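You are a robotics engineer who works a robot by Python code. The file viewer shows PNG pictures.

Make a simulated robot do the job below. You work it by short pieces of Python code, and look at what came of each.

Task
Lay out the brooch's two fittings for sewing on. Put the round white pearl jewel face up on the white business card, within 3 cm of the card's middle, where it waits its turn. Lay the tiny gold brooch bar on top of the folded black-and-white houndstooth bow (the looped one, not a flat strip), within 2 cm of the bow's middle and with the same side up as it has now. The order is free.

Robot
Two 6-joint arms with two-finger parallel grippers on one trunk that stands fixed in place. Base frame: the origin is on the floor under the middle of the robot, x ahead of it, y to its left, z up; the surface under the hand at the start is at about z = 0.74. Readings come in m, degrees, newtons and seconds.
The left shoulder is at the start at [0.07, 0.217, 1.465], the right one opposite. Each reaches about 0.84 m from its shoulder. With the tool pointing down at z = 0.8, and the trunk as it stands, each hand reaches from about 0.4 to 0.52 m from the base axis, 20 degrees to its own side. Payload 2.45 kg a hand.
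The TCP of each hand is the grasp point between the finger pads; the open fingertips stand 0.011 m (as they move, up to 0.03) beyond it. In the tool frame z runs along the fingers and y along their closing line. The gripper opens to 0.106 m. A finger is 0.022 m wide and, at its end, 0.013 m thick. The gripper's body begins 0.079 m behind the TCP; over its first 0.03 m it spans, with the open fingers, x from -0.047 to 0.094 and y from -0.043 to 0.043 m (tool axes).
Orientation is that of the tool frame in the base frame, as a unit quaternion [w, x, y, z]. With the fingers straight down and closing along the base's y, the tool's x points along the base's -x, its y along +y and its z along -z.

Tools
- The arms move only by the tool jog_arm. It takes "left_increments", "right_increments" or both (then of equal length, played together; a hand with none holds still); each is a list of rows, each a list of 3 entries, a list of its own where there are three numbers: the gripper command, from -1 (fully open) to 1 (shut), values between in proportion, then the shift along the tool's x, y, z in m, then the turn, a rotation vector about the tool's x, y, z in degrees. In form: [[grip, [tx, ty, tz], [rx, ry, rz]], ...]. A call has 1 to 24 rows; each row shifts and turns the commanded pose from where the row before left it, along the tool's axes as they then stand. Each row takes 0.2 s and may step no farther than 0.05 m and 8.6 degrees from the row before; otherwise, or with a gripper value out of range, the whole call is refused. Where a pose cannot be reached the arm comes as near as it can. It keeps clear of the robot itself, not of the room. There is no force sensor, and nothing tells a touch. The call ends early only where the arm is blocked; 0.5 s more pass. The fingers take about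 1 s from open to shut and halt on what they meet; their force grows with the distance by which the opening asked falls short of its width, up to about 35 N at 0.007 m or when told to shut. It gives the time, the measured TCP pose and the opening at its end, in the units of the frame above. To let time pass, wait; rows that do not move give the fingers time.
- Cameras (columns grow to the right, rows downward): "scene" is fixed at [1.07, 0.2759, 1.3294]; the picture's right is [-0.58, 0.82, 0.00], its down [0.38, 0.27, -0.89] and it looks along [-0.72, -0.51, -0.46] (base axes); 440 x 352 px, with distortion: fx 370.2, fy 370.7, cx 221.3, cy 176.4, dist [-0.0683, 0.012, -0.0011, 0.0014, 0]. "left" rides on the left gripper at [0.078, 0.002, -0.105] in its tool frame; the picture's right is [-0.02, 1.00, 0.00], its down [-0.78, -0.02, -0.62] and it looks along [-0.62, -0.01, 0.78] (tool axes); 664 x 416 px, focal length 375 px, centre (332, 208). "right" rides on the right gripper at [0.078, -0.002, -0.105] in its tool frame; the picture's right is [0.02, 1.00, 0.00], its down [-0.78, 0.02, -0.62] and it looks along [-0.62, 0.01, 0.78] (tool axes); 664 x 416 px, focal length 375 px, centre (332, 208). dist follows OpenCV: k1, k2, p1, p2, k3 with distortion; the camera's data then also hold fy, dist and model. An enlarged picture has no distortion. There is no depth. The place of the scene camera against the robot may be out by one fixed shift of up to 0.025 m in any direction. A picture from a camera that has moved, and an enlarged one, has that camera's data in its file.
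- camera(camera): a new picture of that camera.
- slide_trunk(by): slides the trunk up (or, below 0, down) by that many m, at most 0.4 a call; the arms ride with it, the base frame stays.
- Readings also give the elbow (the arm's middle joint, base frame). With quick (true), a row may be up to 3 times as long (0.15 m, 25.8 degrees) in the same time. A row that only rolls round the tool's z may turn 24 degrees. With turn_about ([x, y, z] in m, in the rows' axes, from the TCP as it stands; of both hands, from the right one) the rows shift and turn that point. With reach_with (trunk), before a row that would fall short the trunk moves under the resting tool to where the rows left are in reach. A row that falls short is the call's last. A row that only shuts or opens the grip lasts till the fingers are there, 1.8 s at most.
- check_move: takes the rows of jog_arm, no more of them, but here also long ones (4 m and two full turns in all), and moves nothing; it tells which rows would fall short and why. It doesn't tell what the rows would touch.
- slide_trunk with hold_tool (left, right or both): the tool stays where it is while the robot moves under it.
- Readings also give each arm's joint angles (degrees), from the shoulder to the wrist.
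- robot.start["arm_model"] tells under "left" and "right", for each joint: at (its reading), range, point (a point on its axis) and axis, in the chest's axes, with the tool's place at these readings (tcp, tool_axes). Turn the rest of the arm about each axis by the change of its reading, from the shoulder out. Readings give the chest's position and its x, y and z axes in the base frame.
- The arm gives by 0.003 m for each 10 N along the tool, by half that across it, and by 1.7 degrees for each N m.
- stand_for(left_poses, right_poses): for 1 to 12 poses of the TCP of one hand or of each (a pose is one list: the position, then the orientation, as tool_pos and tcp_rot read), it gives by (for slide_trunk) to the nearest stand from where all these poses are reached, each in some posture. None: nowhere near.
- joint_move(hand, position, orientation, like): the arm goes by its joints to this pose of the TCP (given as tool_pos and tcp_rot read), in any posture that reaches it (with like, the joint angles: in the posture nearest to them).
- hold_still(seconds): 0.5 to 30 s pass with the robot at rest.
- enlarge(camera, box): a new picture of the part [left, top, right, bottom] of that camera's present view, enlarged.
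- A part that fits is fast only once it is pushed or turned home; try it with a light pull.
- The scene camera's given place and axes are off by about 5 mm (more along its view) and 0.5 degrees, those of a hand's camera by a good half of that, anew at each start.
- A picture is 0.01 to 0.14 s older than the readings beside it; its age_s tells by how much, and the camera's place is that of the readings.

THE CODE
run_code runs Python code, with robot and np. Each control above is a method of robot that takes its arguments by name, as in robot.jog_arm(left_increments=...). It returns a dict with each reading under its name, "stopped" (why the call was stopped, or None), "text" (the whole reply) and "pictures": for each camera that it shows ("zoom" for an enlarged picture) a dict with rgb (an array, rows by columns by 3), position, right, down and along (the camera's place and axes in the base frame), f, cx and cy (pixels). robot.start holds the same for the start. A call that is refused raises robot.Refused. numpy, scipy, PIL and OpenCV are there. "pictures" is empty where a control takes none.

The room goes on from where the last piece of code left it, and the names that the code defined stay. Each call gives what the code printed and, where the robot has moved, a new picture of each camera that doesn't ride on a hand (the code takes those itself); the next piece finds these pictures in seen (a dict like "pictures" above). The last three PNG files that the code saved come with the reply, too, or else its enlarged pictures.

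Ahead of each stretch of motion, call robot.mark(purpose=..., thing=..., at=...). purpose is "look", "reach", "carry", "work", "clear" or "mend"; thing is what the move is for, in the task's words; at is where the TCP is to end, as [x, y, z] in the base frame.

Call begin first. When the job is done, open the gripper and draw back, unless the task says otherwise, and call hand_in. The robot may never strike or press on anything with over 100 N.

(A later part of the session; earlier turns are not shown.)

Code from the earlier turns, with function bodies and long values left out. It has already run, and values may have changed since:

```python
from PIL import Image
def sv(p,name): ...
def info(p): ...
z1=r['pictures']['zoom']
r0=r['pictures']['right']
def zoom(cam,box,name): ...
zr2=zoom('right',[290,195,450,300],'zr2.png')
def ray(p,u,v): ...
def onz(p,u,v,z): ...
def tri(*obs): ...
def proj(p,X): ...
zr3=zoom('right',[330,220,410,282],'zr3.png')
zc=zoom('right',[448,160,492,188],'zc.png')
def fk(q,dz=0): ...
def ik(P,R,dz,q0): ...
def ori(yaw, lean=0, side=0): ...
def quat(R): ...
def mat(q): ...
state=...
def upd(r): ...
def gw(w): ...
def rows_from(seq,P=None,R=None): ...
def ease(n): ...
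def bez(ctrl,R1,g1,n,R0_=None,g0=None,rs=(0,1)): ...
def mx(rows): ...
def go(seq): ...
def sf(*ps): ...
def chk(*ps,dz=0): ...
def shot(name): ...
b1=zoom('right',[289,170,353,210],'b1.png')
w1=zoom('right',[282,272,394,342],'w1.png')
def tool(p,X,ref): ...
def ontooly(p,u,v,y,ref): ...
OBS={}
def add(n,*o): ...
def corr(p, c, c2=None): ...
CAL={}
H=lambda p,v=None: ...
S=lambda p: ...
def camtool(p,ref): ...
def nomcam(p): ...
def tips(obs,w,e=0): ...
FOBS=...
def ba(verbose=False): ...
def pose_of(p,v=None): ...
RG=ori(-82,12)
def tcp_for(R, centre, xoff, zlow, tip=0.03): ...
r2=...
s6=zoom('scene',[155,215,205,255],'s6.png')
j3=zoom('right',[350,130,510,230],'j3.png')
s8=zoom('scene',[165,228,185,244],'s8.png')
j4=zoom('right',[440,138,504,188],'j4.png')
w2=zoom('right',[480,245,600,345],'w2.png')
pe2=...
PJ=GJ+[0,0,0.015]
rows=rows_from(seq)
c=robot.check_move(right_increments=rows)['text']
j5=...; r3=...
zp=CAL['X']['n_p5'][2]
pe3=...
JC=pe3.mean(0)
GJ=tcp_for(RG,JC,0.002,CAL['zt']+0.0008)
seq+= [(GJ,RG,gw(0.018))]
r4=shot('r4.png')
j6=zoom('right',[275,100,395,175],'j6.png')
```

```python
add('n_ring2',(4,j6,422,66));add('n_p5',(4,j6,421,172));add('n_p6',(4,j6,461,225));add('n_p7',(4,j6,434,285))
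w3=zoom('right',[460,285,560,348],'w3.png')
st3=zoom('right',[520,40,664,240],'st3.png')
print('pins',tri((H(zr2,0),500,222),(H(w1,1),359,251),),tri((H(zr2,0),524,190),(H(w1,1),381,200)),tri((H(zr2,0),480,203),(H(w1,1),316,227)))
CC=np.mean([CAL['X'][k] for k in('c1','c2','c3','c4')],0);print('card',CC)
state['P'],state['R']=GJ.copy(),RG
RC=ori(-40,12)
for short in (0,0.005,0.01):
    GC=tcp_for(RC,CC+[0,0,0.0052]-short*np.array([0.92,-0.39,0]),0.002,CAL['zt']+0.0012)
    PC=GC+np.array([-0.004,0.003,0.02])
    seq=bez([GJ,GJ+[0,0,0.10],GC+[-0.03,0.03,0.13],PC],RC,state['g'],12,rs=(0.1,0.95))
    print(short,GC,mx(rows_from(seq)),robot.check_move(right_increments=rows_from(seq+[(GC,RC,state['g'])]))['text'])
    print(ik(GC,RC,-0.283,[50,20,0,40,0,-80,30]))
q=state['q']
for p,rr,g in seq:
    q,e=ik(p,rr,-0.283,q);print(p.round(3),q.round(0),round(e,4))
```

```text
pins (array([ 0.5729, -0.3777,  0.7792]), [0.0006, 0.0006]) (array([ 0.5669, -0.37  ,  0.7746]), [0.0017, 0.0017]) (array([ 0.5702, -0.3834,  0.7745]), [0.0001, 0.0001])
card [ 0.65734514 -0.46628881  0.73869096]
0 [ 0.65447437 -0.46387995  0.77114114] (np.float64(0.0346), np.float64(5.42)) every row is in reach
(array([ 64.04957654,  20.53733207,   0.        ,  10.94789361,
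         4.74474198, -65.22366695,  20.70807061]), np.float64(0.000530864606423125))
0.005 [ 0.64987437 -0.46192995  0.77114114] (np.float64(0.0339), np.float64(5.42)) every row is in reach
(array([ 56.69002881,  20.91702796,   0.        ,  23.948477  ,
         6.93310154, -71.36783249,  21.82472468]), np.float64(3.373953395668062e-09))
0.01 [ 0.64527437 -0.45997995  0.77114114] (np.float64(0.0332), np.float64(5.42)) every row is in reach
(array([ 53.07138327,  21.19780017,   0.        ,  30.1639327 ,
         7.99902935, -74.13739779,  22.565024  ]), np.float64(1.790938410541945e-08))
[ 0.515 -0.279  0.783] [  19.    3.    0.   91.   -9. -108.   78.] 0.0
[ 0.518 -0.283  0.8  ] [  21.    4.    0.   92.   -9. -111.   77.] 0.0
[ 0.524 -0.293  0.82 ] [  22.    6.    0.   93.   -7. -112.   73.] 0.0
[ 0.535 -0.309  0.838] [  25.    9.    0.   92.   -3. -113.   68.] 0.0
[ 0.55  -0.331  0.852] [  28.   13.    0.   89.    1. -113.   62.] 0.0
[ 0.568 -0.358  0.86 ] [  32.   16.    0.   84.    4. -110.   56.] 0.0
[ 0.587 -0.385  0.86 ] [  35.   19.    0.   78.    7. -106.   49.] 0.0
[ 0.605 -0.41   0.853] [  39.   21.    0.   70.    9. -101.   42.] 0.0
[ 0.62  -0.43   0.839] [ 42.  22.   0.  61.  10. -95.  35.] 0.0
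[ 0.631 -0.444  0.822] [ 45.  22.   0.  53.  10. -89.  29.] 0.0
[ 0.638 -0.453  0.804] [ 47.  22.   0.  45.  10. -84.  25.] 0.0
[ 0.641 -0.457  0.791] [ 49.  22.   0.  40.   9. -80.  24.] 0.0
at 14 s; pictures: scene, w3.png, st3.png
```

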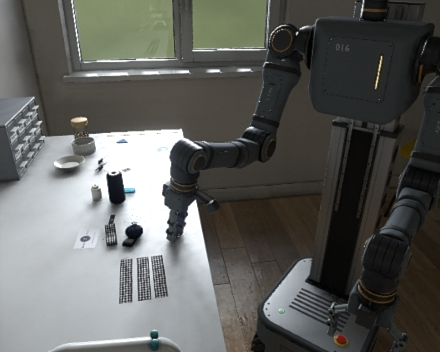

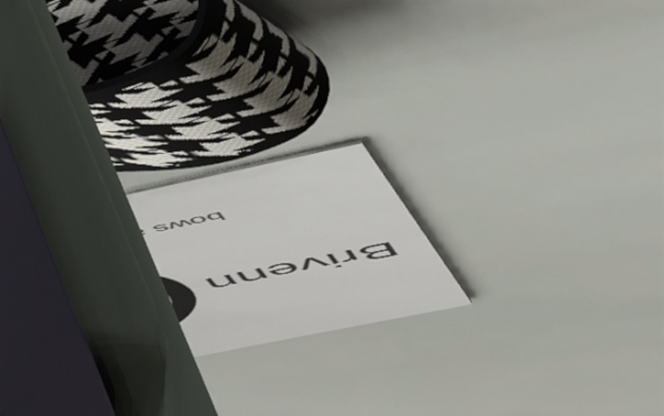

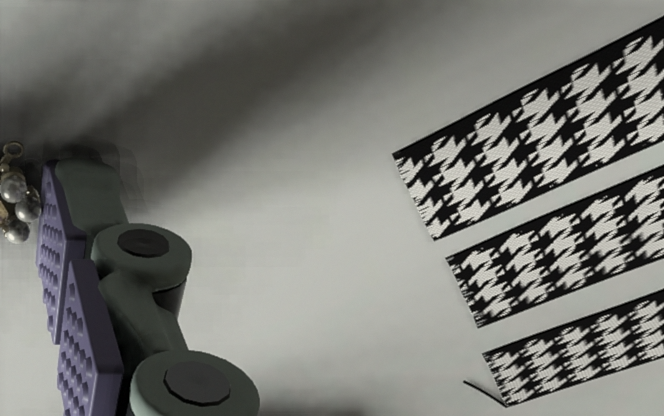

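```python
add('c2',(4,w3,362,139));add('c3',(4,w3,472,302))
GC=tcp_for(RC,CC+[0,0,0.0052]-0.006*np.array([0.92,-0.39,0]),0.002,CAL['zt']+0.0012)
PC=GC+np.array([-0.007,0.006,0.03])
seq=bez([GJ,GJ+[0,0,0.085],GC+[-0.04,0.04,0.115],PC],RC,state['g'],12,rs=(0.1,0.95))
c=robot.check_move(right_increments=rows_from(seq))['text'];print(c)
if 'every row' in c:
    robot.mark(purpose='carry',thing='round white pearl jewel',at=[float(x) for x in GC])
    r=go(seq);r5=shot('r5.png');print(pose_of(r5),PC)
    j7=zoom('right',[275,100,395,175],'j7.png')
    w4=zoom('right',[212,0,452,150],'w4.png')
```

```text
every row is in reach
t 17.8 stopped None P [ 0.6418 -0.4555  0.8019] zaxis [ 0.1572 -0.133  -0.9786] yaxis [ 0.6396  0.7687 -0.0017] w 0.0243 q [47.7, 22.4, 0.0, 44.8, 9.9, -83.4, 24.2] elbow [0.2925, -0.3307, 1.0196] chest [0.0036, -0.0018, 1.1817]
{'position': array([ 0.5651, -0.3929,  0.8877]), 'right': array([ 0.6256,  0.7801, -0.006 ]), 'down': array([ 0.4992, -0.3945,  0.7714]), 'along': array([ 0.5994, -0.4857, -0.6362]), 'f': 375.4, 'cx': 332.0, 'cy': 208.0, 'age_s': 0.051, 'P': array([ 0.6418, -0.4555,  0.8019]), 'R': array([[-0.75248956,  0.63957229,  0.15718383],
       [ 0.62559274,  0.76872897, -0.13300186],
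       [-0.20589607, -0.00174945, -0.9785723 ]])}
(array([ 0.64141557, -0.45463695,  0.80122756]), array([[-0.7491995 ,  0.64321956,  0.15801492],
       [ 0.62880057,  0.76567887, -0.13544635],
       [-0.20811043, -0.00211646, -0.97810305]])) [ 0.64195437 -0.45553995  0.80114114]
at 18 s; pictures: scene, r5.png, j7.png, w4.png
```

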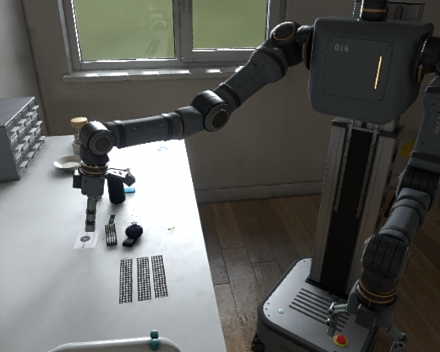

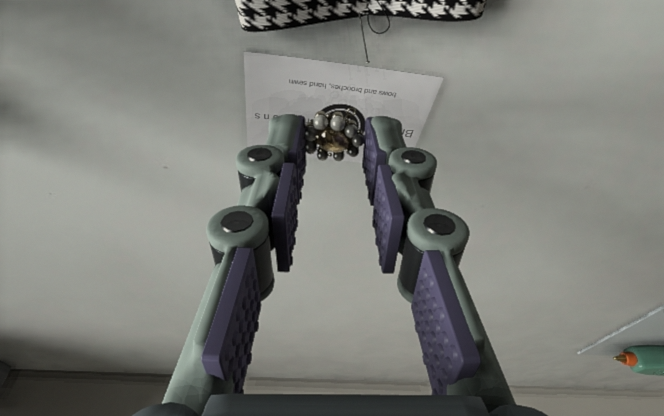

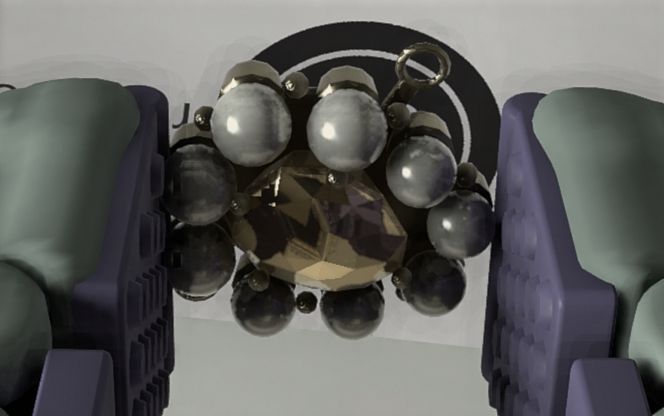

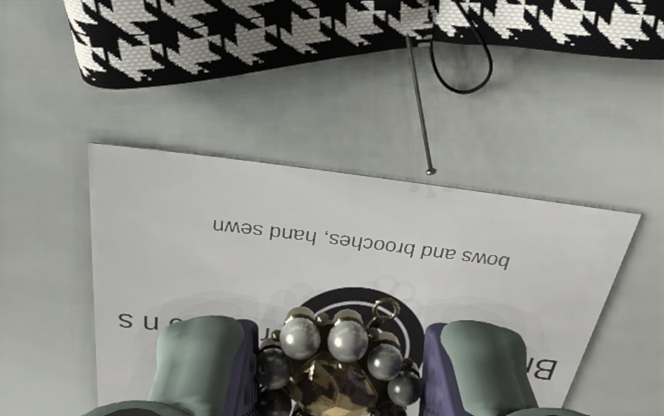

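```python
add('c1',(5,w4,88,143));add('c2',(5,w4,642,214));add('pinhead',(5,w4,430,171))
ba()
P5,R5=pose_of(r5,5);P4,R4=pose_of(r4,4);print(P5,PC,P4,GJ)
state['P'],state['R']=(P5+PC)/2,RC
GC[2]=P4[2]+0.0005 if abs(P4[2]-GJ[2])<0.001 else GC[2]+0.0003
print(GC)
seq=bez([state['P'],GC+[0,0,0.012],GC],RC,state['g'],5)
c=robot.check_move(right_increments=rows_from(seq))['text'];print(c)
if 'every row' in c:
    robot.mark(purpose='carry',thing='round white pearl jewel',at=[float(x) for x in GC])
    r=go(seq);r6=shot('r6.png');print(pose_of(r6),GC)
    w5=zoom('right',[192,20,472,195],'w5.png')
    s10=zoom('scene',[72,220,108,249],'s10.png')
```

```text
hand [-0.0011  0.0024  0.0068] [-0.07  0.02  0.16] sd [0.0003 0.0004 0.0005] [0.1  0.13 0.09] scene [-0.0136  0.002  -0.0074] [-0.11 -0.18 -0.64] table 0.7386 0.0008 tips {'h': np.float64(0.0284), 'o': np.float64(0.011)}
{0: ([0.0004, 0.0002, 0.0002], [0.07, -0.06, -0.08]), 1: ([-0.0001, -0.0001, 0.0003], [0.01, -0.01, 0.02]), 2: ([-0.0002, -0.0, -0.0001], [0.0, 0.01, -0.06]), 3: ([0.0003, 0.0001, 0.0003], [-0.04, 0.0, 0.05]), 4: ([-0.0008, 0.0, -0.0005], [0.07, 0.08, -0.01]), 5: ([0.0003, -0.0002, -0.0002], [-0.0, -0.02, -0.02])}
[ 0.64172979 -0.45482109  0.80109265] [ 0.64195437 -0.45553995  0.80114114] [ 0.51508148 -0.27778086  0.77250239] [ 0.51463069 -0.27845367  0.77074114]
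[ 0.64895437 -0.46153995  0.77144114]
every row is in reach
t 19.3 stopped None P [ 0.6491 -0.4616  0.7725] zaxis [ 0.1587 -0.1339 -0.9782] yaxis [ 6.424e-01  7.664e-01 -7.000e-04] w 0.0243 q [53.8, 21.2, 0.0, 29.6, 7.8, -74.1, 22.3] elbow [0.312, -0.3244, 1.0409] chest [0.0033, -0.0014, 1.1818]
{'position': array([ 0.5737, -0.3993,  0.8599]), 'right': array([ 0.6261,  0.7797, -0.0068]), 'down': array([ 0.5003, -0.395 ,  0.7704]), 'along': array([ 0.5981, -0.4857, -0.6375]), 'f': 375.4, 'cx': 332.0, 'cy': 208.0, 'age_s': 0.036, 'P': array([ 0.6491, -0.4616,  0.7725]), 'R': array([[-7.49773414e-01,  6.42390267e-01,  1.58664968e-01],
       [ 6.28288491e-01,  7.66377376e-01, -1.33862949e-01],
       [-2.07589498e-01, -6.79507357e-04, -9.78215794e-01]])}
(array([ 0.64983262, -0.46104442,  0.77327177]), array([[-0.74921533,  0.64363141,  0.15625299],
       [ 0.62928932,  0.76533003, -0.1351477 ],
       [-0.20657042, -0.00292639, -0.97842736]])) [ 0.64895437 -0.46153995  0.77144114]
at 19 s; pictures: scene, r6.png, w5.png, s10.png
```

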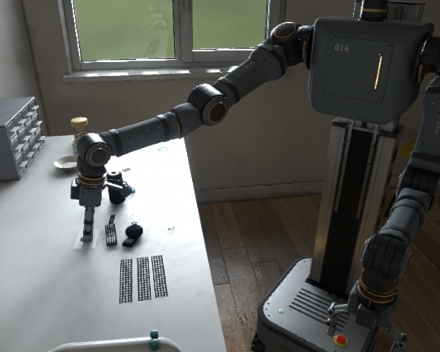

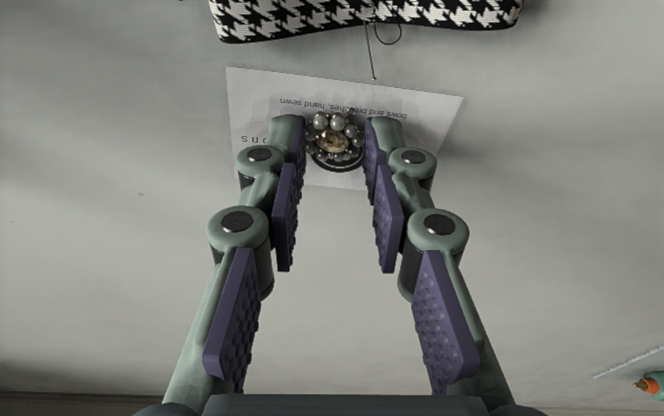

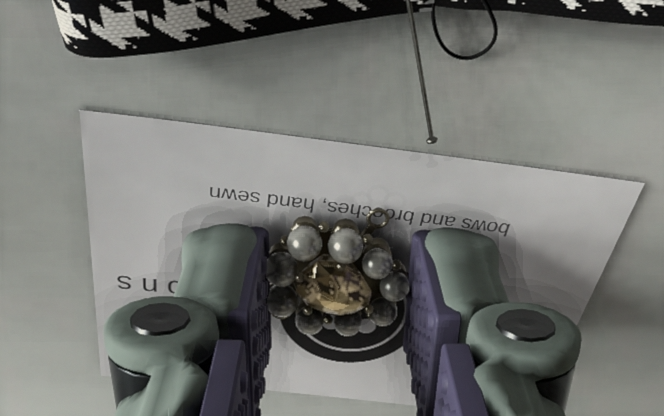

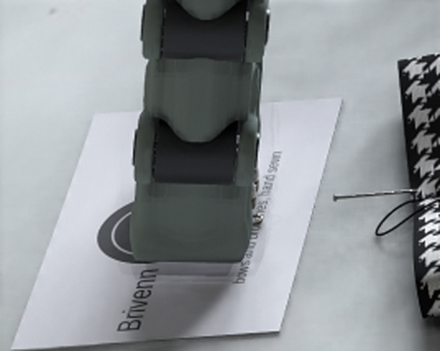

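```python
add('c1',(6,w5,79,109));add('c2',(6,w5,645,183));add('pinhead',(6,w5,431,140));add('c4',(6,w5,101,375))
ba()
P6,R6=pose_of(r6,6);P4,R4=pose_of(r4,4);print(P6,P4,CAL['zt'])
print('gap',P6[2]-P4[2]-0.0003)
w6=zoom('right',[200,0,530,90],'w6.png')
w7=zoom('right',[310,0,430,90],'w7.png')
s11=zoom('scene',[96,219,126,249],'s11.png')
```

```text
hand [-0.0011  0.0024  0.0067] [-0.08  0.01  0.14] sd [0.0003 0.0004 0.0005] [0.1  0.12 0.09] scene [-0.0143  0.002  -0.0081] [-0.1  -0.14 -0.64] table 0.7386 0.0007 tips {'h': np.float64(0.0284), 'o': np.float64(0.011)}
{0: ([0.0003, 0.0001, 0.0002], [0.07, -0.07, -0.09]), 1: ([-0.0001, -0.0002, 0.0003], [0.02, -0.02, 0.02]), 2: ([-0.0002, -0.0, -0.0], [0.01, -0.0, -0.06]), 3: ([0.0004, 0.0001, 0.0003], [-0.04, -0.0, 0.05]), 4: ([-0.0007, 0.0, -0.0004], [0.06, 0.07, -0.01]), 5: ([0.0003, -0.0002, -0.0001], [0.01, -0.07, -0.09]), 6: ([-0.0001, 0.0001, -0.0002], [-0.04, 0.09, 0.1])}
[ 0.64969125 -0.46084553  0.77296156] [ 0.51516774 -0.27776373  0.77256672] 0.7386222625001561
gap 9.484121194166557e-05
at 19 s; pictures: w6.png, w7.png, s11.png
```

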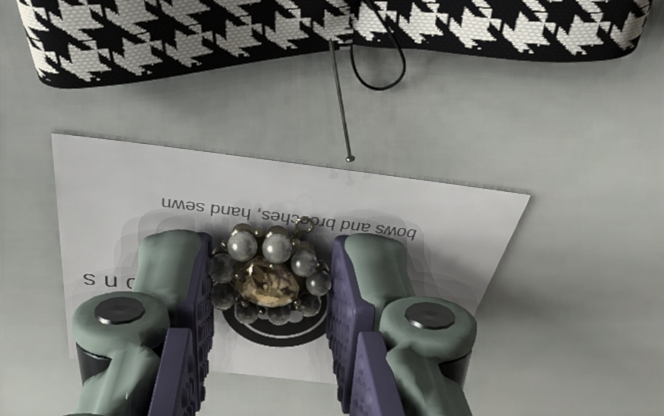

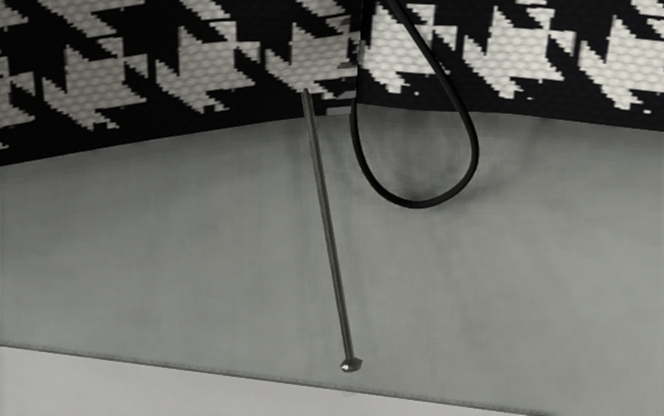

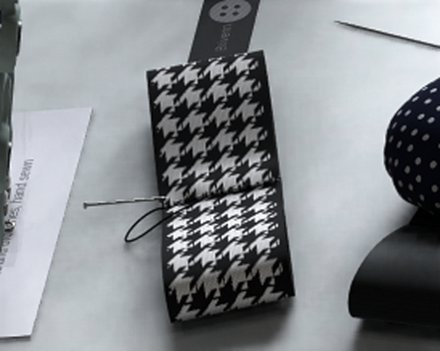

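```python
state['P'],state['R']=GC.copy(),RC
B1=np.array([0.598,-0.413,0.845]);RB1=ori(-34,9)
g=gw(0.04)
seq=[(GC,RC,g)]+bez([GC,GC+[-0.003,0.003,0.055],B1],RB1,g,6,g0=g,rs=(0.25,1))
c=robot.check_move(right_increments=rows_from(seq))['text'];print(c,mx(rows_from(seq)))
if 'every row' in c:
    robot.mark(purpose='clear',thing='round white pearl jewel',at=[float(x) for x in B1])
    r=go(seq);r7=shot('r7.png');print(pose_of(r7),B1)
    uv=proj(H(r7),[0.622,-0.422,0.745]);print(uv)
    w8=zoom('right',[int(uv[0]-110),max(0,int(uv[1]-50)),int(uv[0]+110),int(uv[1]+90)],'w8.png')
    s12=zoom('scene',[72,216,122,256],'s12.png')
```

```text
every row is in reach (np.float64(0.0229), np.float64(1.92))
t 21.6 stopped None P [ 0.5968 -0.4122  0.8455] zaxis [ 0.1333 -0.0888 -0.9871] yaxis [0.5601 0.8284 0.0011] w 0.0396 q [36.7, 24.1, 0.0, 71.1, 16.3, -100.7, 24.9] elbow [0.255, -0.3401, 0.9818] chest [0.0034, -0.0017, 1.1817]
{'position': array([ 0.5199, -0.362 ,  0.9371]), 'right': array([ 0.5421,  0.8403, -0.0027]), 'down': array([ 0.5676, -0.3638,  0.7385]), 'along': array([ 0.6196, -0.4019, -0.6743]), 'f': 375.4, 'cx': 332.0, 'cy': 208.0, 'age_s': 0.022, 'P': array([ 0.5968, -0.4122,  0.8455]), 'R': array([[-0.81760141,  0.56013265,  0.1333392 ],
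       [ 0.55304816,  0.82840216, -0.08881213],
       [-0.16020505,  0.00113008, -0.98708311]])}
(array([ 0.598551  , -0.41290702,  0.84580107]), array([[-8.17207506e-01,  5.61188344e-01,  1.31299412e-01],
       [ 5.54088340e-01,  8.27688131e-01, -8.89857857e-02],
       [-1.58612750e-01,  3.16209632e-05, -9.87340870e-01]])) [ 0.598 -0.413  0.845]
[343.38844727  92.15718784]
at 22 s; pictures: scene, r7.png, w8.png, s12.png
```

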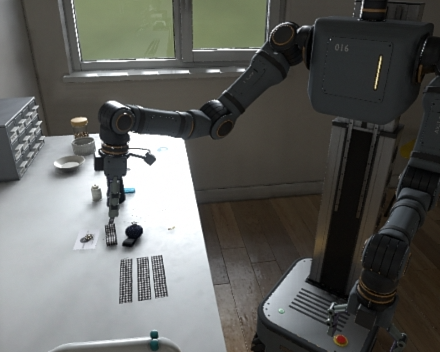

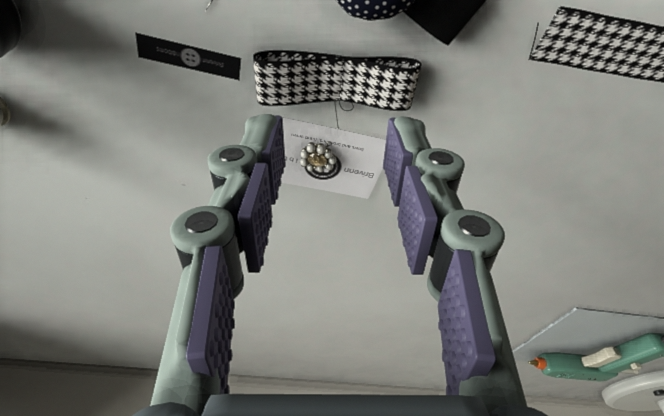

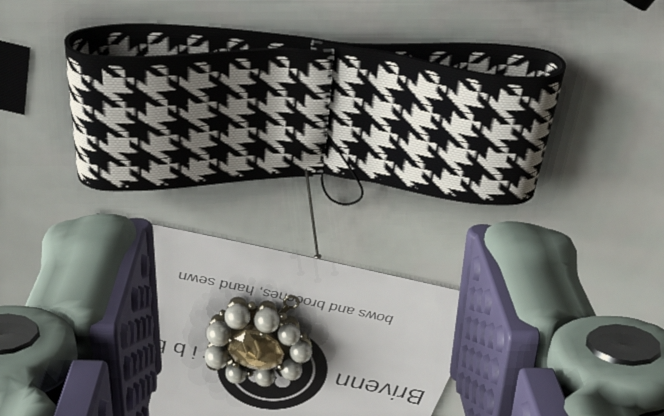

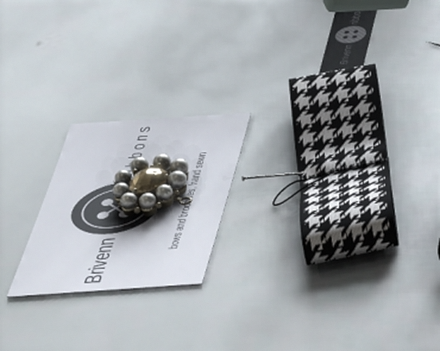

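```python
import cv2
w9=zoom('right',[245,35,430,135],'w9.png')
w10=zoom('right',[280,125,390,205],'w10.png')
add('pinhead',(7,w8,318,256));add('lab1',(7,w8,29,46));add('lab2',(7,w8,24,113))
uv=proj(H(w10),CAL['X']['c3']);print('c3 pred',uv)
ba()
jc=onz(H(w8,7),256,345,CAL['zt']+0.006);print('jewel',jc,np.linalg.norm((jc-CC)[:2]))
def projN(p,X):
    d=X-p['position'];z=d@p['along']
    return np.stack([p['cx']+p['f']*(d@p['right'])/z,p['cy']+p.get('fy',p['f'])*(d@p['down'])/z],-1)
def samp(p,X):
    uv=projN(p,X).astype(np.float32);g=p['rgb'].astype(np.float32).mean(2)
    return cv2.remap(g,uv[...,0]-0.5,uv[...,1]-0.5,cv2.INTER_LINEAR,borderValue=0)
e1=onz(H(w8,7),331,52,0.743);e2=onz(H(w8,7),323,172,0.743);BM=(e1+e2)/2;print(e1,e2,BM,np.linalg.norm(e1-e2))
a1=onz(H(w8,7),70,110,0.752);a2=onz(H(w8,7),555,135,0.752);ax=(a2-a1)/np.linalg.norm(a2-a1);print(a1,a2,np.degrees(np.arctan2(ax[1],ax[0])),np.linalg.norm(a2-a1))
nx=np.array([ax[1],-ax[0],0])
V=[H(w9,7),H(zr3,0),S(s11)]
zs=np.arange(0.738,0.762,0.0002)
for s in np.arange(-0.039,0.04,0.003):
    out=[]
    for t0 in (-0.005,0.005):
        best=[]
        for sl in (-0.5,-0.25,0,0.25,0.5):
            ss,tt=np.meshgrid(np.arange(-0.003,0.0031,0.0002),np.arange(-0.005,0.0051,0.0002))
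            for z in zs:
                X=BM*[1,1,0]+(s+ss)[...,None]*ax+(t0+tt)[...,None]*nx+(z+sl*ss)[...,None]*np.array([0,0,1.])
                I=[samp(p,X).ravel() for p in V];C=np.corrcoef(I)
                best.append(((C[0,1]+C[0,2]+C[1,2])/3,z,sl))
        b=max(x for x in best if np.isfinite(x[0]));out.append((round(b[0],2),round((b[1]-CAL['zt'])*1e3,1),b[2]))
    print(round(s*1e3),[tuple(float(y) for y in o) for o in out])
```

```text
c3 pred [476.13722367 373.28350328]
hand [-0.0011  0.0024  0.0067] [-0.08  0.01  0.14] sd [0.0003 0.0004 0.0005] [0.1  0.11 0.08] scene [-0.0145  0.002  -0.0084] [-0.1  -0.12 -0.65] table 0.7388 0.0007 tips {'h': np.float64(0.0284), 'o': np.float64(0.011)}
{0: ([0.0003, 0.0002, 0.0002], [0.07, -0.08, -0.09]), 1: ([-0.0001, -0.0002, 0.0004], [0.02, -0.03, 0.02]), 2: ([-0.0002, -0.0, 0.0], [-0.0, -0.0, -0.05]), 3: ([0.0004, 0.0001, 0.0003], [-0.05, -0.01, 0.05]), 4: ([-0.0007, 0.0, -0.0003], [0.06, 0.07, 0.0]), 5: ([0.0004, -0.0002, -0.0], [0.01, -0.07, -0.09]), 6: ([-0.0, 0.0002, -0.0001], [-0.04, 0.08, 0.1]), 7: ([-0.0002, -0.0001, -0.0005], [0.01, 0.04, -0.01])}
jewel [ 0.65292629 -0.46121582  0.74475619] 0.006727665445192738
[ 0.60596765 -0.4127937   0.743     ] [ 0.62551801 -0.42669425  0.743     ] [ 0.61574283 -0.41974397  0.743     ] 0.023988362826460132
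[ 0.58619627 -0.45467248  0.752     ] [ 0.63696676 -0.38506349  0.752     ] 53.89422620202733 0.08615714460026032
-39 [(0.9, 12.8, 0.0), (0.91, 12.6, 0.0)]
-36 [(0.9, 12.6, 0.0), (0.89, 12.4, 0.0)]
-33 [(0.87, 12.2, -0.25), (0.89, 11.8, -0.25)]
-30 [(0.9, 11.6, -0.25), (0.91, 11.2, -0.25)]
-27 [(0.89, 10.8, -0.25), (0.89, 10.4, -0.25)]
-24 [(0.89, 10.0, -0.25), (0.91, 9.6, -0.25)]
-21 [(0.87, 9.0, -0.25), (0.88, 8.8, -0.25)]
-18 [(0.89, 8.2, -0.25), (0.9, 7.8, -0.25)]
-15 [(0.86, 7.4, -0.25), (0.87, 7.0, -0.25)]
-12 [(0.88, 6.6, -0.25), (0.89, 6.2, -0.25)]
-9 [(0.81, 6.0, 0.0), (0.8, 5.6, 0.0)]
-6 [(0.81, 6.0, 0.0), (0.75, 5.4, 0.0)]
-3 [(0.83, 6.0, 0.0), (0.73, 5.4, 0.0)]
0 [(0.73, 5.2, -0.25), (0.69, 4.8, -0.25)]
3 [(0.7, 4.8, 0.0), (0.73, 4.4, 0.25)]
6 [(0.74, 5.2, 0.0), (0.75, 5.0, 0.0)]
9 [(0.8, 5.6, 0.25), (0.83, 5.4, 0.25)]
12 [(0.74, 6.6, 0.25), (0.78, 6.2, 0.25)]
15 [(0.74, 7.4, 0.25), (0.76, 7.0, 0.25)]
18 [(0.73, 8.4, 0.25), (0.78, 8.0, 0.25)]
21 [(0.75, 9.4, 0.25), (0.79, 9.0, 0.25)]
24 [(0.74, 10.2, 0.25), (0.78, 9.6, 0.25)]
27 [(0.72, 10.8, 0.25), (0.74, 10.2, 0.25)]
30 [(0.74, 11.2, 0.0), (0.79, 10.6, 0.0)]
33 [(0.79, 11.2, 0.0), (0.81, 10.6, 0.0)]
36 [(0.69, 10.8, -0.25), (0.72, 10.4, -0.25)]
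39 [(0.63, 9.8, -0.5), (0.65, 9.8, -0.25)]
at 22 s; pictures: w9.png, w10.png
```

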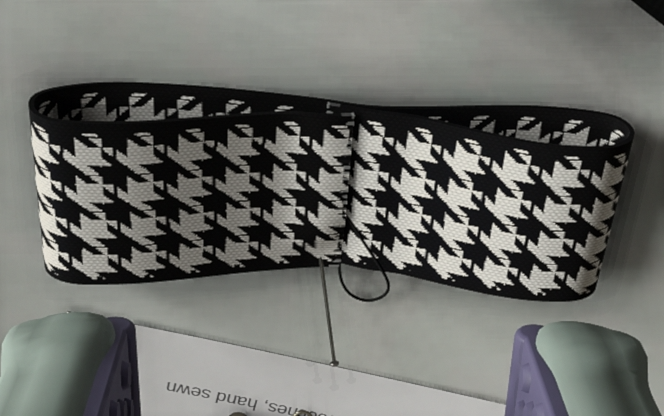

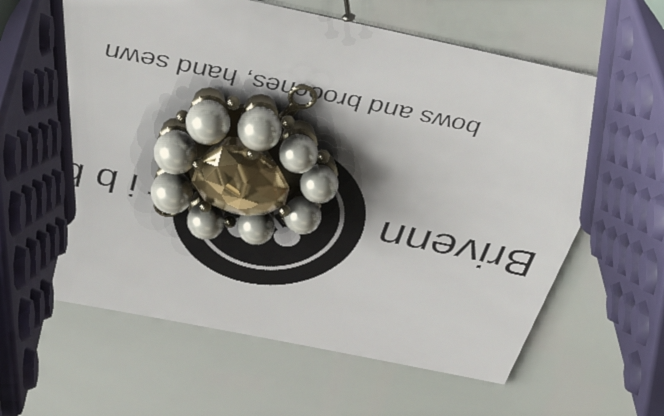

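```python
def crop(p,box,k=3):
    return Image.fromarray(p['rgb'].astype(np.uint8)).crop(box).resize(((box[2]-box[0])*k,(box[3]-box[1])*k),Image.BICUBIC)
c=Image.new('RGB',(1080,960));c.paste(crop(j7,(60,60,240,380)),(0,0));c.paste(crop(j7,(440,60,620,380)),(540,0))
c=Image.fromarray((255*(np.array(c)/255.)**0.6).astype(np.uint8));c.save('c.png')
print('cone',tri((H(r0,0),257,222),(S(z1),162,9)))
add('c3',(7,w10,507,383))
print(onz(H(b1,1),189,97,CAL['zt']+.0006),onz(H(b1,1),255,62,CAL['zt']+.0006),onz(H(b1,1),479,294,CAL['zt']+.0006))
print('lever',tri((H(b1,1),288,125),(H(zc,0),432,155)),'clasp',tri((H(b1,1),240,153),(H(zc,0),388,151)))
s13=zoom('scene',[161,220,181,236],'s13.png')
```

```text
cone (array([ 0.4828, -0.5456,  0.8336]), [0.0015, 0.0015])
[ 0.47791445 -0.31670606  0.73935619] [ 0.47867133 -0.31172914  0.73935619] [ 0.50302684 -0.31705818  0.73935619]
lever (array([ 0.4816, -0.312 ,  0.7423]), [0.0, 0.0]) clasp (array([ 0.4811, -0.3155,  0.7426]), [0.0, 0.0])
at 22 s; pictures: c.png, s13.png
```

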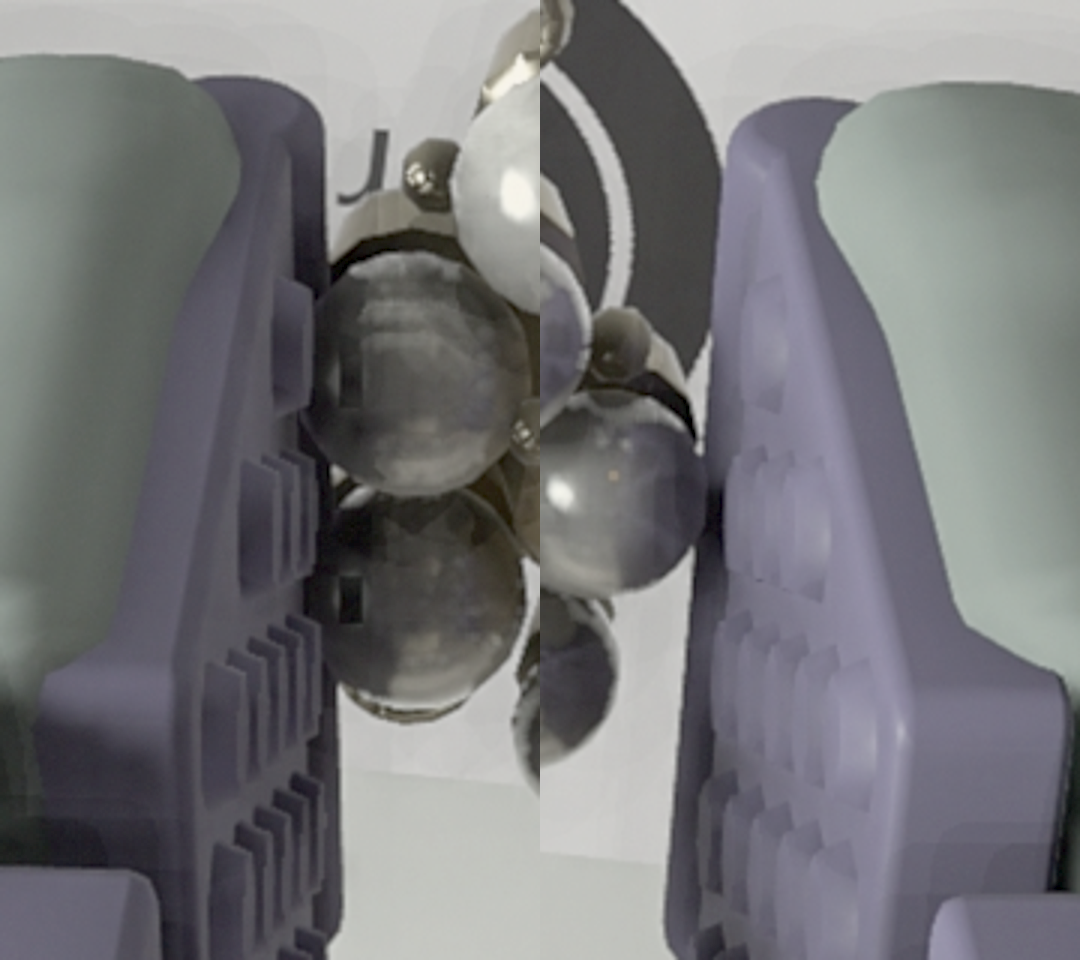

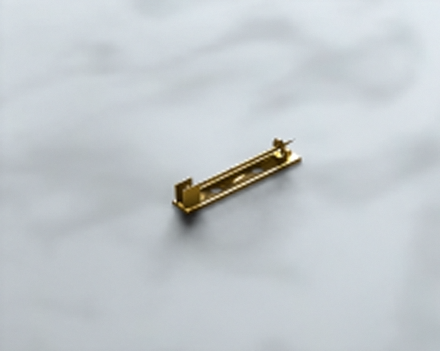

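```python
FOBS+=[(j7,168,96,[0.011,-0.01215,'j']),(j7,174,368,[-0.011,-0.01215,'j']),(j7,502.5,102,[0.011,0.01215,'j']),(j7,481.7,372,[-0.011,0.01215,'j'])]
ba()
X=CAL['X'];bd=X['cornD']-X['cornB'];BC=(X['cornA']+X['cornD'])/2;byaw=np.degrees(np.arctan2(bd[1],bd[0]));print(BC,byaw,np.linalg.norm(bd))
RB=ori(byaw,0)
GB=np.array([BC[0],BC[1],CAL['zt']+0.032]);PB=GB+[0,0,0.012]
state['P'],state['R']=B1.copy(),RB1
seq=bez([B1,[0.535,-0.355,0.85],PB+[0.008,-0.006,0.03],PB],RB,gw(0.02),9)
q=state['q']
for p,rr,g in seq:
    q,e=ik(p,rr,-0.283,q);print(p.round(3),q.round(0),round(e,4))
c=robot.check_move(right_increments=rows_from(seq))['text'];print(c,mx(rows_from(seq)))
```

```text
hand [-0.0012  0.0024  0.0066] [-0.06  0.03  0.17] sd [0.0003 0.0004 0.0005] [0.1  0.11 0.08] scene [-0.0149  0.0022 -0.0086] [-0.07 -0.09 -0.66] table 0.739 0.0007 tips {'h': np.float64(0.0285), 'j': np.float64(0.0299), 'o': np.float64(0.011)}
{0: ([0.0003, 0.0002, 0.0002], [0.07, -0.1, -0.06]), 1: ([-0.0002, -0.0001, 0.0005], [0.01, -0.04, 0.03]), 2: ([-0.0003, -0.0001, 0.0001], [-0.01, -0.01, -0.03]), 3: ([0.0003, 0.0001, 0.0004], [-0.05, 0.0, 0.05]), 4: ([-0.0009, 0.0, -0.0003], [0.04, 0.06, 0.05]), 5: ([0.0003, -0.0001, 0.0001], [0.02, -0.08, -0.09]), 6: ([-0.0002, 0.0002, -0.0], [-0.02, 0.07, 0.11]), 7: ([0.0006, -0.0003, -0.0015], [0.01, 0.1, -0.21])}
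[ 0.4902571  -0.31659656  0.73959393] -11.89443476127736 0.024863757152592453
[ 0.587 -0.403  0.845] [  35.   24.    0.   74.   17. -102.   25.] 0.0
[ 0.57  -0.387  0.844] [  31.   24.    0.   80.   18. -105.   25.] 0.0
[ 0.551 -0.37   0.84 ] [  28.   23.    0.   85.   19. -108.   25.] 0.0
[ 0.532 -0.353  0.832] [  24.   23.    0.   90.   20. -109.   24.] 0.0
[ 0.516 -0.339  0.821] [  21.   22.    0.   93.   20. -110.   22.] 0.0
[ 0.504 -0.328  0.809] [  19.   21.    0.   94.   20. -110.   19.] 0.0
[ 0.496 -0.321  0.798] [  17.   20.    0.   95.   20. -110.   17.] 0.0
[ 0.492 -0.318  0.789] [  16.   19.    0.   94.   19. -110.   15.] 0.0
[ 0.49  -0.317  0.783] [  16.   19.    0.   94.   19. -109.   13.] 0.0
every row is in reach (np.float64(0.0264), np.float64(3.5))
at 22 s; pictures: scene
```

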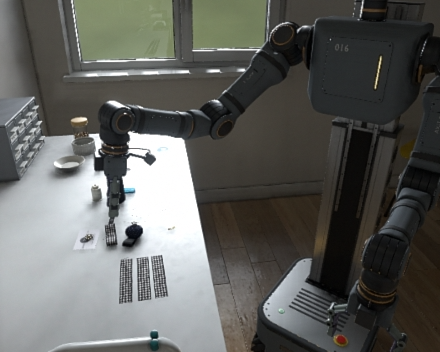

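```python
OBS['c3']=[o for o in OBS['c3'] if o[0]!=7]
ba()
for k,(u,v) in dict(c4=(72,123),c1=(249,113),c2=(201,284),c3=(7,297)).items(): print(k,((onz(S(s12),u,v,CAL['zt']+.0003)-CAL['X'][k])*1e3).round(1))
print('c3 hand',((onz(H(w10,7),507,383,CAL['zt']+.0003)-CAL['X']['c3'])*1e3).round(1))
X=CAL['X'];bd=X['cornD']-X['cornB'];BC=(X['cornA']+X['cornD'])/2;byaw=np.degrees(np.arctan2(bd[1],bd[0]));RB=ori(byaw,0)
GB=np.array([BC[0],BC[1],CAL['zt']+0.032]);PB=GB+[0,0,0.012]
seq=bez([B1,[0.535,-0.355,0.85],PB+[0.008,-0.006,0.03],PB],RB,gw(0.02),9)
robot.mark(purpose='reach',thing='tiny gold brooch bar',at=[float(x) for x in GB])
r=go(seq);r8=shot('r8.png');print(pose_of(r8),PB)
b2=zoom('right',[275,85,395,180],'b2.png')
s14=zoom('scene',[156,212,186,236],'s14.png')
```

```text
hand [-0.0011  0.0024  0.0065] [-0.07  0.01  0.15] sd [0.0003 0.0004 0.0005] [0.1  0.11 0.08] scene [-0.0144  0.0019 -0.0085] [-0.1  -0.12 -0.64] table 0.7388 0.0007 tips {'h': np.float64(0.0285), 'j': np.float64(0.0299), 'o': np.float64(0.011)}
{0: ([0.0003, 0.0002, 0.0002], [0.08, -0.08, -0.09]), 1: ([-0.0001, -0.0001, 0.0004], [0.02, -0.03, 0.02]), 2: ([-0.0002, -0.0, 0.0], [-0.0, -0.0, -0.06]), 3: ([0.0003, 0.0001, 0.0003], [-0.05, -0.0, 0.05]), 4: ([-0.0007, 0.0, -0.0003], [0.06, 0.07, -0.0]), 5: ([0.0004, -0.0002, -0.0], [0.01, -0.08, -0.09]), 6: ([0.0, 0.0001, -0.0002], [-0.04, 0.08, 0.1]), 7: ([-0.0001, -0.0001, -0.0005], [0.01, 0.04, -0.01])}
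c4 [ 1.4  2.9 -0.2]
c1 [ 2.7  3.1 -0.1]
c2 [3.4 3.1 0. ]
c3 [ 3.1  2.7 -0.1]
c3 hand [ 3.1  2.9 -0.1]
t 25.0 stopped None P [ 0.4911 -0.3164  0.7839] zaxis [ 0.0024  0.0038 -1.    ] yaxis [0.2068 0.9784 0.0042] w 0.0201 q [15.6, 19.3, 0.0, 94.3, 19.9, -109.4, 13.5] elbow [0.1722, -0.3148, 0.918] chest [0.0031, -0.0015, 1.1817]
{'position': array([ 0.4154, -0.3029,  0.8877]), 'right': array([0.1847, 0.9828, 0.005 ]), 'down': array([ 0.7687, -0.1477,  0.6223]), 'along': array([ 0.6124, -0.1111, -0.7827]), 'f': 375.4, 'cx': 332.0, 'cy': 208.0, 'age_s': 0.026, 'P': array([ 0.4911, -0.3164,  0.7839]), 'R': array([[-0.97838429,  0.20678106,  0.00240397],
       [ 0.20678906,  0.97837829,  0.00376881],
       [-0.00157267,  0.00418446, -0.99999001]])}
(array([ 0.4922125 , -0.31669214,  0.78271135]), array([[-9.78278190e-01,  2.07294505e-01,  8.78167260e-04],
       [ 2.07296363e-01,  9.78269996e-01,  4.00411599e-03],
       [-2.90534390e-05,  4.09918022e-03, -9.99991598e-01]])) [ 0.49032698 -0.31673807  0.7828107 ]
at 25 s; pictures: scene, r8.png, b2.png, s14.png
```

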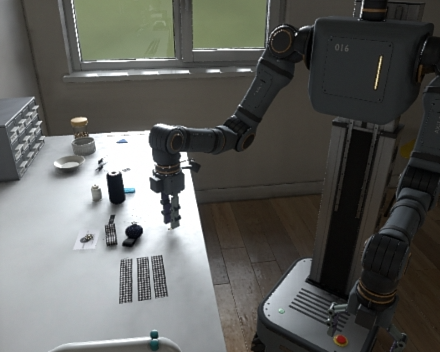

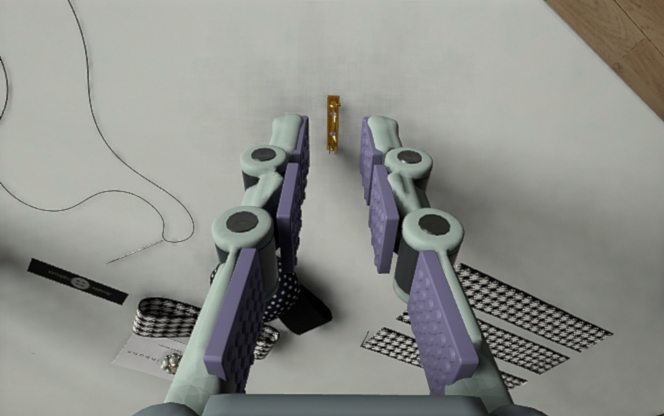

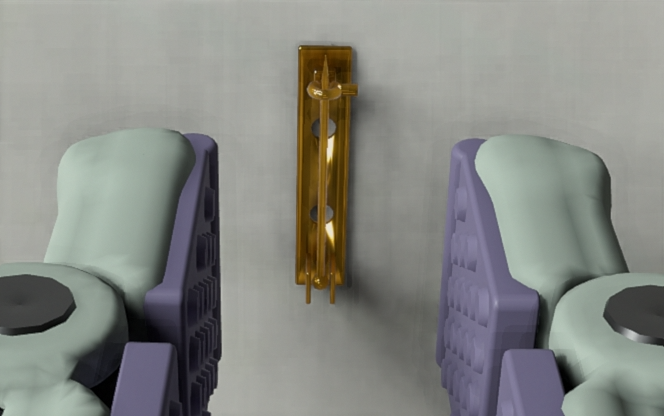

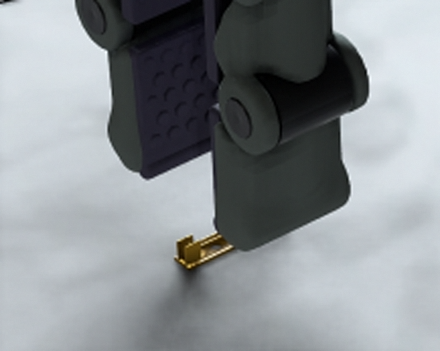

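```python
add('cornA',(8,b2,298,45));add('cornB',(8,b2,352,46));add('hole1',(8,b2,324,128));add('hole2',(8,b2,322,214));add('cornD',(8,b2,345,285));add('ear1',(8,b2,308,303));add('ear2',(8,b2,332,303))
FOBS+=[(b2,218,143,[0.011,-0.01005,'b']),(b2,452,150,[0.011,0.01005,'b'])]
ba()
P8,R8=pose_of(r8,8);print(P8,PB)
X=CAL['X'];BC=(X['cornA']+X['cornD'])/2
print('bar in tool',(R8.T@(BC-P8)).round(4),'dir',(R8.T@(X['cornD']-X['cornB'])).round(4),'table below TCP',P8[2]-CAL['zt'])
print('finger y',tips([(b2,218,143),(b2,221,372),(b2,452,150),(b2,436,365)],0.0201))
# scene: far finger's lower inner corner against the bar's plate
print(ontooly(S(s14),143,178,-0.010,{'P':P8,'R':R8}))
```

```text
hand [-0.0011  0.0024  0.0065] [-0.07  0.    0.14] sd [0.0003 0.0004 0.0005] [0.1  0.11 0.08] scene [-0.0142  0.002  -0.0085] [-0.1  -0.14 -0.64] table 0.7387 0.0007 tips {'b': np.float64(0.0288), 'h': np.float64(0.0286), 'j': np.float64(0.0299), 'o': np.float64(0.011)}
{0: ([0.0003, 0.0002, 0.0002], [0.08, -0.08, -0.09]), 1: ([-0.0, -0.0002, 0.0003], [0.02, -0.03, 0.03]), 2: ([-0.0002, -0.0001, 0.0], [-0.0, -0.0, -0.06]), 3: ([0.0004, 0.0001, 0.0003], [-0.05, -0.01, 0.05]), 4: ([-0.0007, 0.0, -0.0004], [0.06, 0.07, -0.01]), 5: ([0.0005, -0.0002, -0.0], [0.0, -0.08, -0.09]), 6: ([0.0, 0.0001, -0.0002], [-0.04, 0.08, 0.1]), 7: ([-0.0001, -0.0001, -0.0006], [0.01, 0.04, -0.01]), 8: ([-0.0003, 0.0001, 0.0003], [0.0, 0.0, 0.0])}
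[ 0.49192698 -0.31653679  0.78295916] [ 0.49032698 -0.31673807  0.7828107 ]
bar in tool [ 0.0015 -0.0008  0.0436] dir [-0.0248  0.0001 -0.0001] table below TCP 0.0442399590141489
finger y [(array([ 0.0105, -0.01  ,  0.03  ]), array([0.0103, 0.0101, 0.0299])), (array([-0.0117, -0.01  ,  0.0285]), array([-0.0109,  0.0101,  0.0291]))]
[-0.012  -0.01    0.0288]
at 25 s; pictures: none, as the robot has not moved
```

```python
state['P'],state['R']=PB.copy(),RB
GB=PB+RB@np.array([0.0010,-0.0008,0.0132]);print(GB)
seq=bez([PB,GB+[0,0,0.005],GB],RB,state['g'],3)+[(GB,RB,gw(0.001))]
robot.mark(purpose='reach',thing='tiny gold brooch bar',at=[float(x) for x in GB])
r=go(seq);r9=shot('r9.png');print(pose_of(r9),GB)
b3=zoom('right',[290,100,380,190],'b3.png')
s15=zoom('scene',[156,212,186,236],'s15.png')
```

```text
[ 0.48918348 -0.31731461  0.7696107 ]
t 26.7 stopped None P [ 0.4885 -0.317   0.7696] zaxis [ 6.e-04  6.e-03 -1.e+00] yaxis [0.2068 0.9784 0.006 ] w 0.005 q [14.6, 19.0, 0.0, 93.3, 19.5, -107.4, 13.0] elbow [0.1683, -0.3126, 0.9158] chest [0.0037, -0.0004, 1.1817]
{'position': array([ 0.4141, -0.3029,  0.8757]), 'right': array([0.1865, 0.9824, 0.0048]), 'down': array([ 0.7692, -0.149 ,  0.6215]), 'along': array([ 0.6113, -0.1122, -0.7834]), 'f': 375.4, 'cx': 332.0, 'cy': 208.0, 'age_s': 0.028, 'P': array([ 0.4885, -0.317 ,  0.7696]), 'R': array([[-9.78386372e-01,  2.06784233e-01,  6.23470050e-04],
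       [ 2.06784233e-01,  9.78368387e-01,  5.96492981e-03],
       [ 6.23470050e-04,  5.96492981e-03, -9.99982015e-01]])}
(array([ 0.49076902, -0.31683156,  0.77062492]), array([[-9.77906632e-01,  2.09042004e-01, -2.45553576e-04],
       [ 2.09039401e-01,  9.77899127e-01,  3.97822892e-03],
       [ 1.07174357e-03,  3.83900607e-03, -9.99992057e-01]])) [ 0.48918348 -0.31731461  0.7696107 ]
at 27 s; pictures: scene, r9.png, b3.png, s15.png
```

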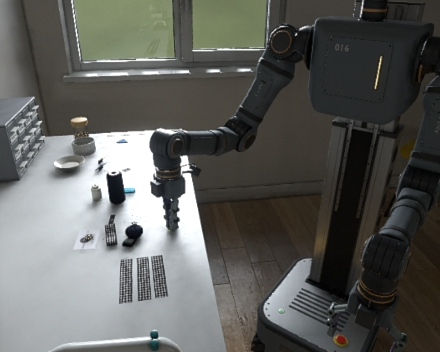

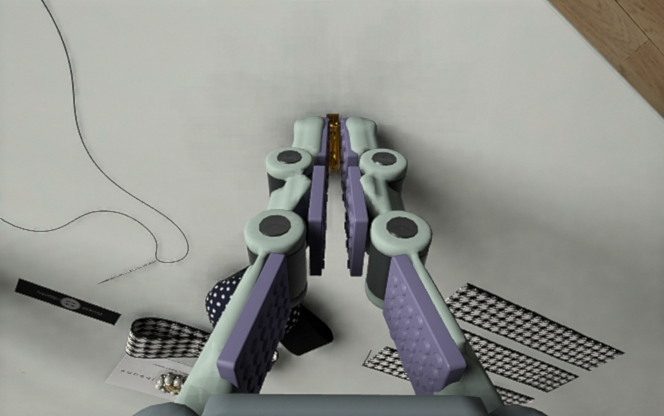

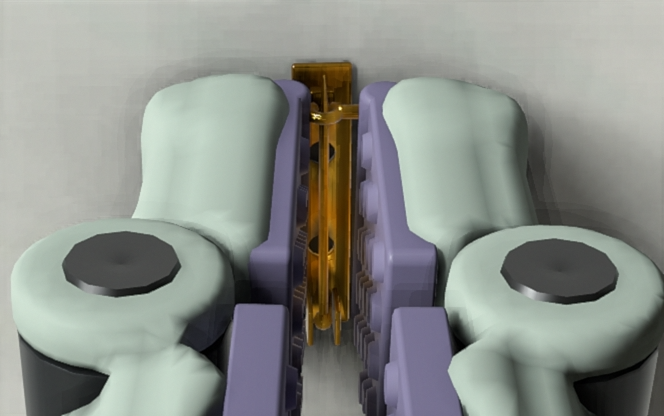

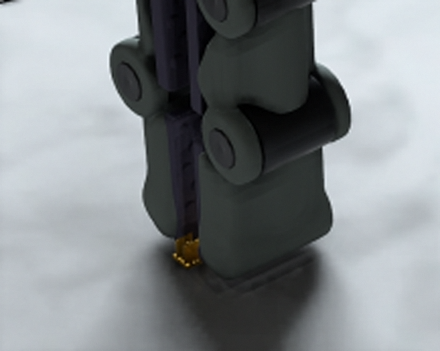

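```python
state['P'],state['R']=GB.copy(),RB
L1=GB+[0,0,0.012]
robot.mark(purpose='carry',thing='tiny gold brooch bar',at=[0.616,-0.420,0.778])
r=go(bez([GB,L1],RB,state['g'],3));r10=shot('r10.png');print(pose_of(r10),L1)
b4=zoom('right',[290,100,380,190],'b4.png')
s16=zoom('scene',[156,212,186,236],'s16.png')
```

```text
t 27.8 stopped None P [ 0.4889 -0.3171  0.7815] zaxis [ 0.0026  0.0058 -1.    ] yaxis [0.2068 0.9784 0.0062] w 0.005 q [15.2, 19.6, 0.0, 94.5, 20.3, -109.1, 13.5] elbow [0.1706, -0.3156, 0.9188] chest [0.0037, -0.0004, 1.1817]
{'position': array([ 0.413 , -0.3033,  0.8878]), 'right': array([0.1823, 0.9833, 0.0049]), 'down': array([ 0.7685, -0.1456,  0.623 ]), 'along': array([ 0.6133, -0.1098, -0.7822]), 'f': 375.4, 'cx': 332.0, 'cy': 208.0, 'age_s': 0.046, 'P': array([ 0.4889, -0.3171,  0.7815]), 'R': array([[-0.97838439,  0.20677803,  0.00261178],
       [ 0.20679002,  0.97836841,  0.0057571 ],
       [-0.00136484,  0.00617275, -0.99998002]])}
(array([ 0.48993378, -0.3169314 ,  0.78287918]), array([[-9.78785990e-01,  2.04878230e-01,  1.70202603e-03],
       [ 2.04883318e-01,  9.78779287e-01,  3.73273140e-03],
       [-9.01152427e-04,  4.00226194e-03, -9.99991585e-01]])) [ 0.48918348 -0.31731461  0.7816107 ]
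at 28 s; pictures: scene, r10.png, b4.png, s16.png
```

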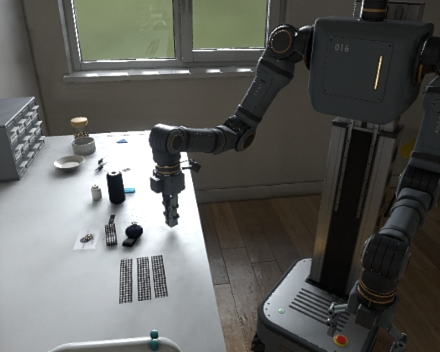

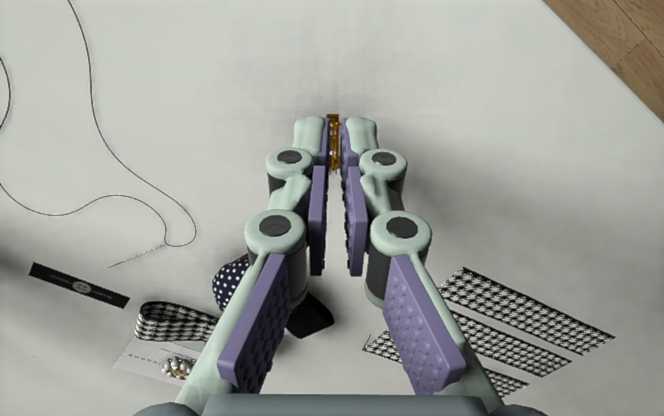

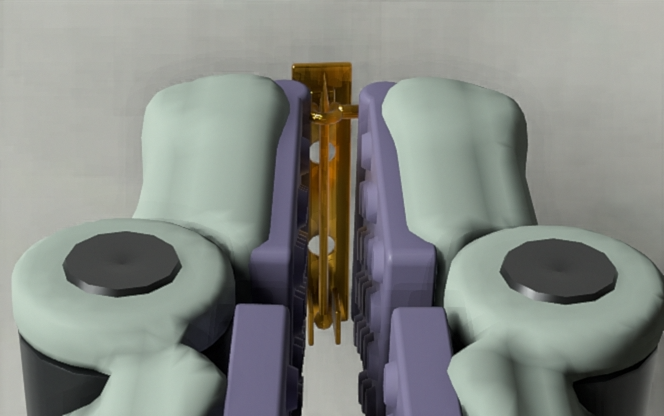

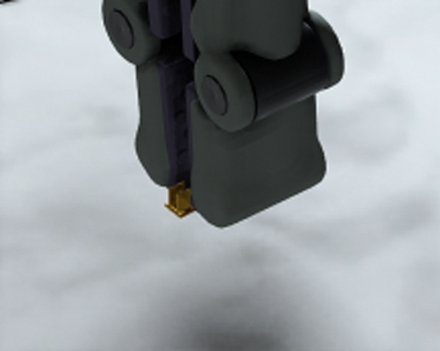

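```python
e1=onz(H(w8,7),331,52,CAL['zt']+0.0052);e2=onz(H(w8,7),323,172,CAL['zt']+0.0046);BM=(e1+e2)/2;print(BM)
RW=ori(54,0)
GW=np.array([BM[0],BM[1],GB[2]+0.0075]);PW=GW+[0,0,0.014]
state['P'],state['R']=L1.copy(),RB
seq=bez([L1,L1+[0.015,-0.012,0.06],PW+[-0.02,0.016,0.085],PW],RW,state['g'],14,rs=(0.03,0.95))
q=state['q']
for p,rr,g in seq:
    q,e=ik(p,rr,-0.283,q);print(p.round(3),q.round(0),round(e,4),round(np.hypot(p[0]-0.568,p[1]+0.376),3))
c=robot.check_move(right_increments=rows_from(seq+[(GW,RW,state['g'])]))['text'];print(c,mx(rows_from(seq)))
```

```text
[ 0.6153977  -0.41952259  0.7436192 ]
[ 0.491 -0.319  0.788] [  16.   19.    0.   94.   20. -110.   13.] 0.0 0.096
[ 0.495 -0.322  0.796] [  18.   20.    0.   93.   20. -111.    9.] 0.0 0.091
[ 0.501 -0.327  0.807] [  19.   21.    0.   93.   21. -112.    4.] 0.0 0.083
[ 0.51  -0.334  0.818] [  22.   21.    0.   91.   21. -113.   -2.] 0.0 0.072
[ 0.521 -0.343  0.828] [  25.   22.    0.   88.   21. -113.   -9.] 0.0 0.057
[ 0.535 -0.355  0.836] [  29.   22.    0.   84.   21. -113.  -18.] 0.0 0.039
[ 0.55  -0.367  0.841] [  32.   23.    0.   78.   20. -112.  -26.] 0.0 0.02
[ 0.566 -0.379  0.842] [  36.   23.    0.   72.   19. -110.  -36.] 0.0 0.004
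[ 0.58  -0.391  0.839] [  40.   22.    0.   66.   18. -107.  -44.] 0.0 0.019
[ 0.592 -0.401  0.832] [  43.   22.    0.   59.   16. -104.  -53.] 0.0 0.035
[ 0.602 -0.409  0.822] [  46.   22.    0.   52.   15. -100.  -60.] 0.0 0.047
[ 0.609 -0.414  0.81 ] [ 48.  21.   0.  46.  14. -96. -66.] 0.0 0.056
[ 0.613 -0.418  0.799] [ 50.  21.   0.  41.  13. -93. -70.] 0.0 0.061
[ 0.615 -0.42   0.791] [ 52.  21.   0.  37.  13. -91. -70.] 0.0 0.064
every row is in reach (np.float64(0.0202), np.float64(6.75))
at 28 s; pictures: scene
```

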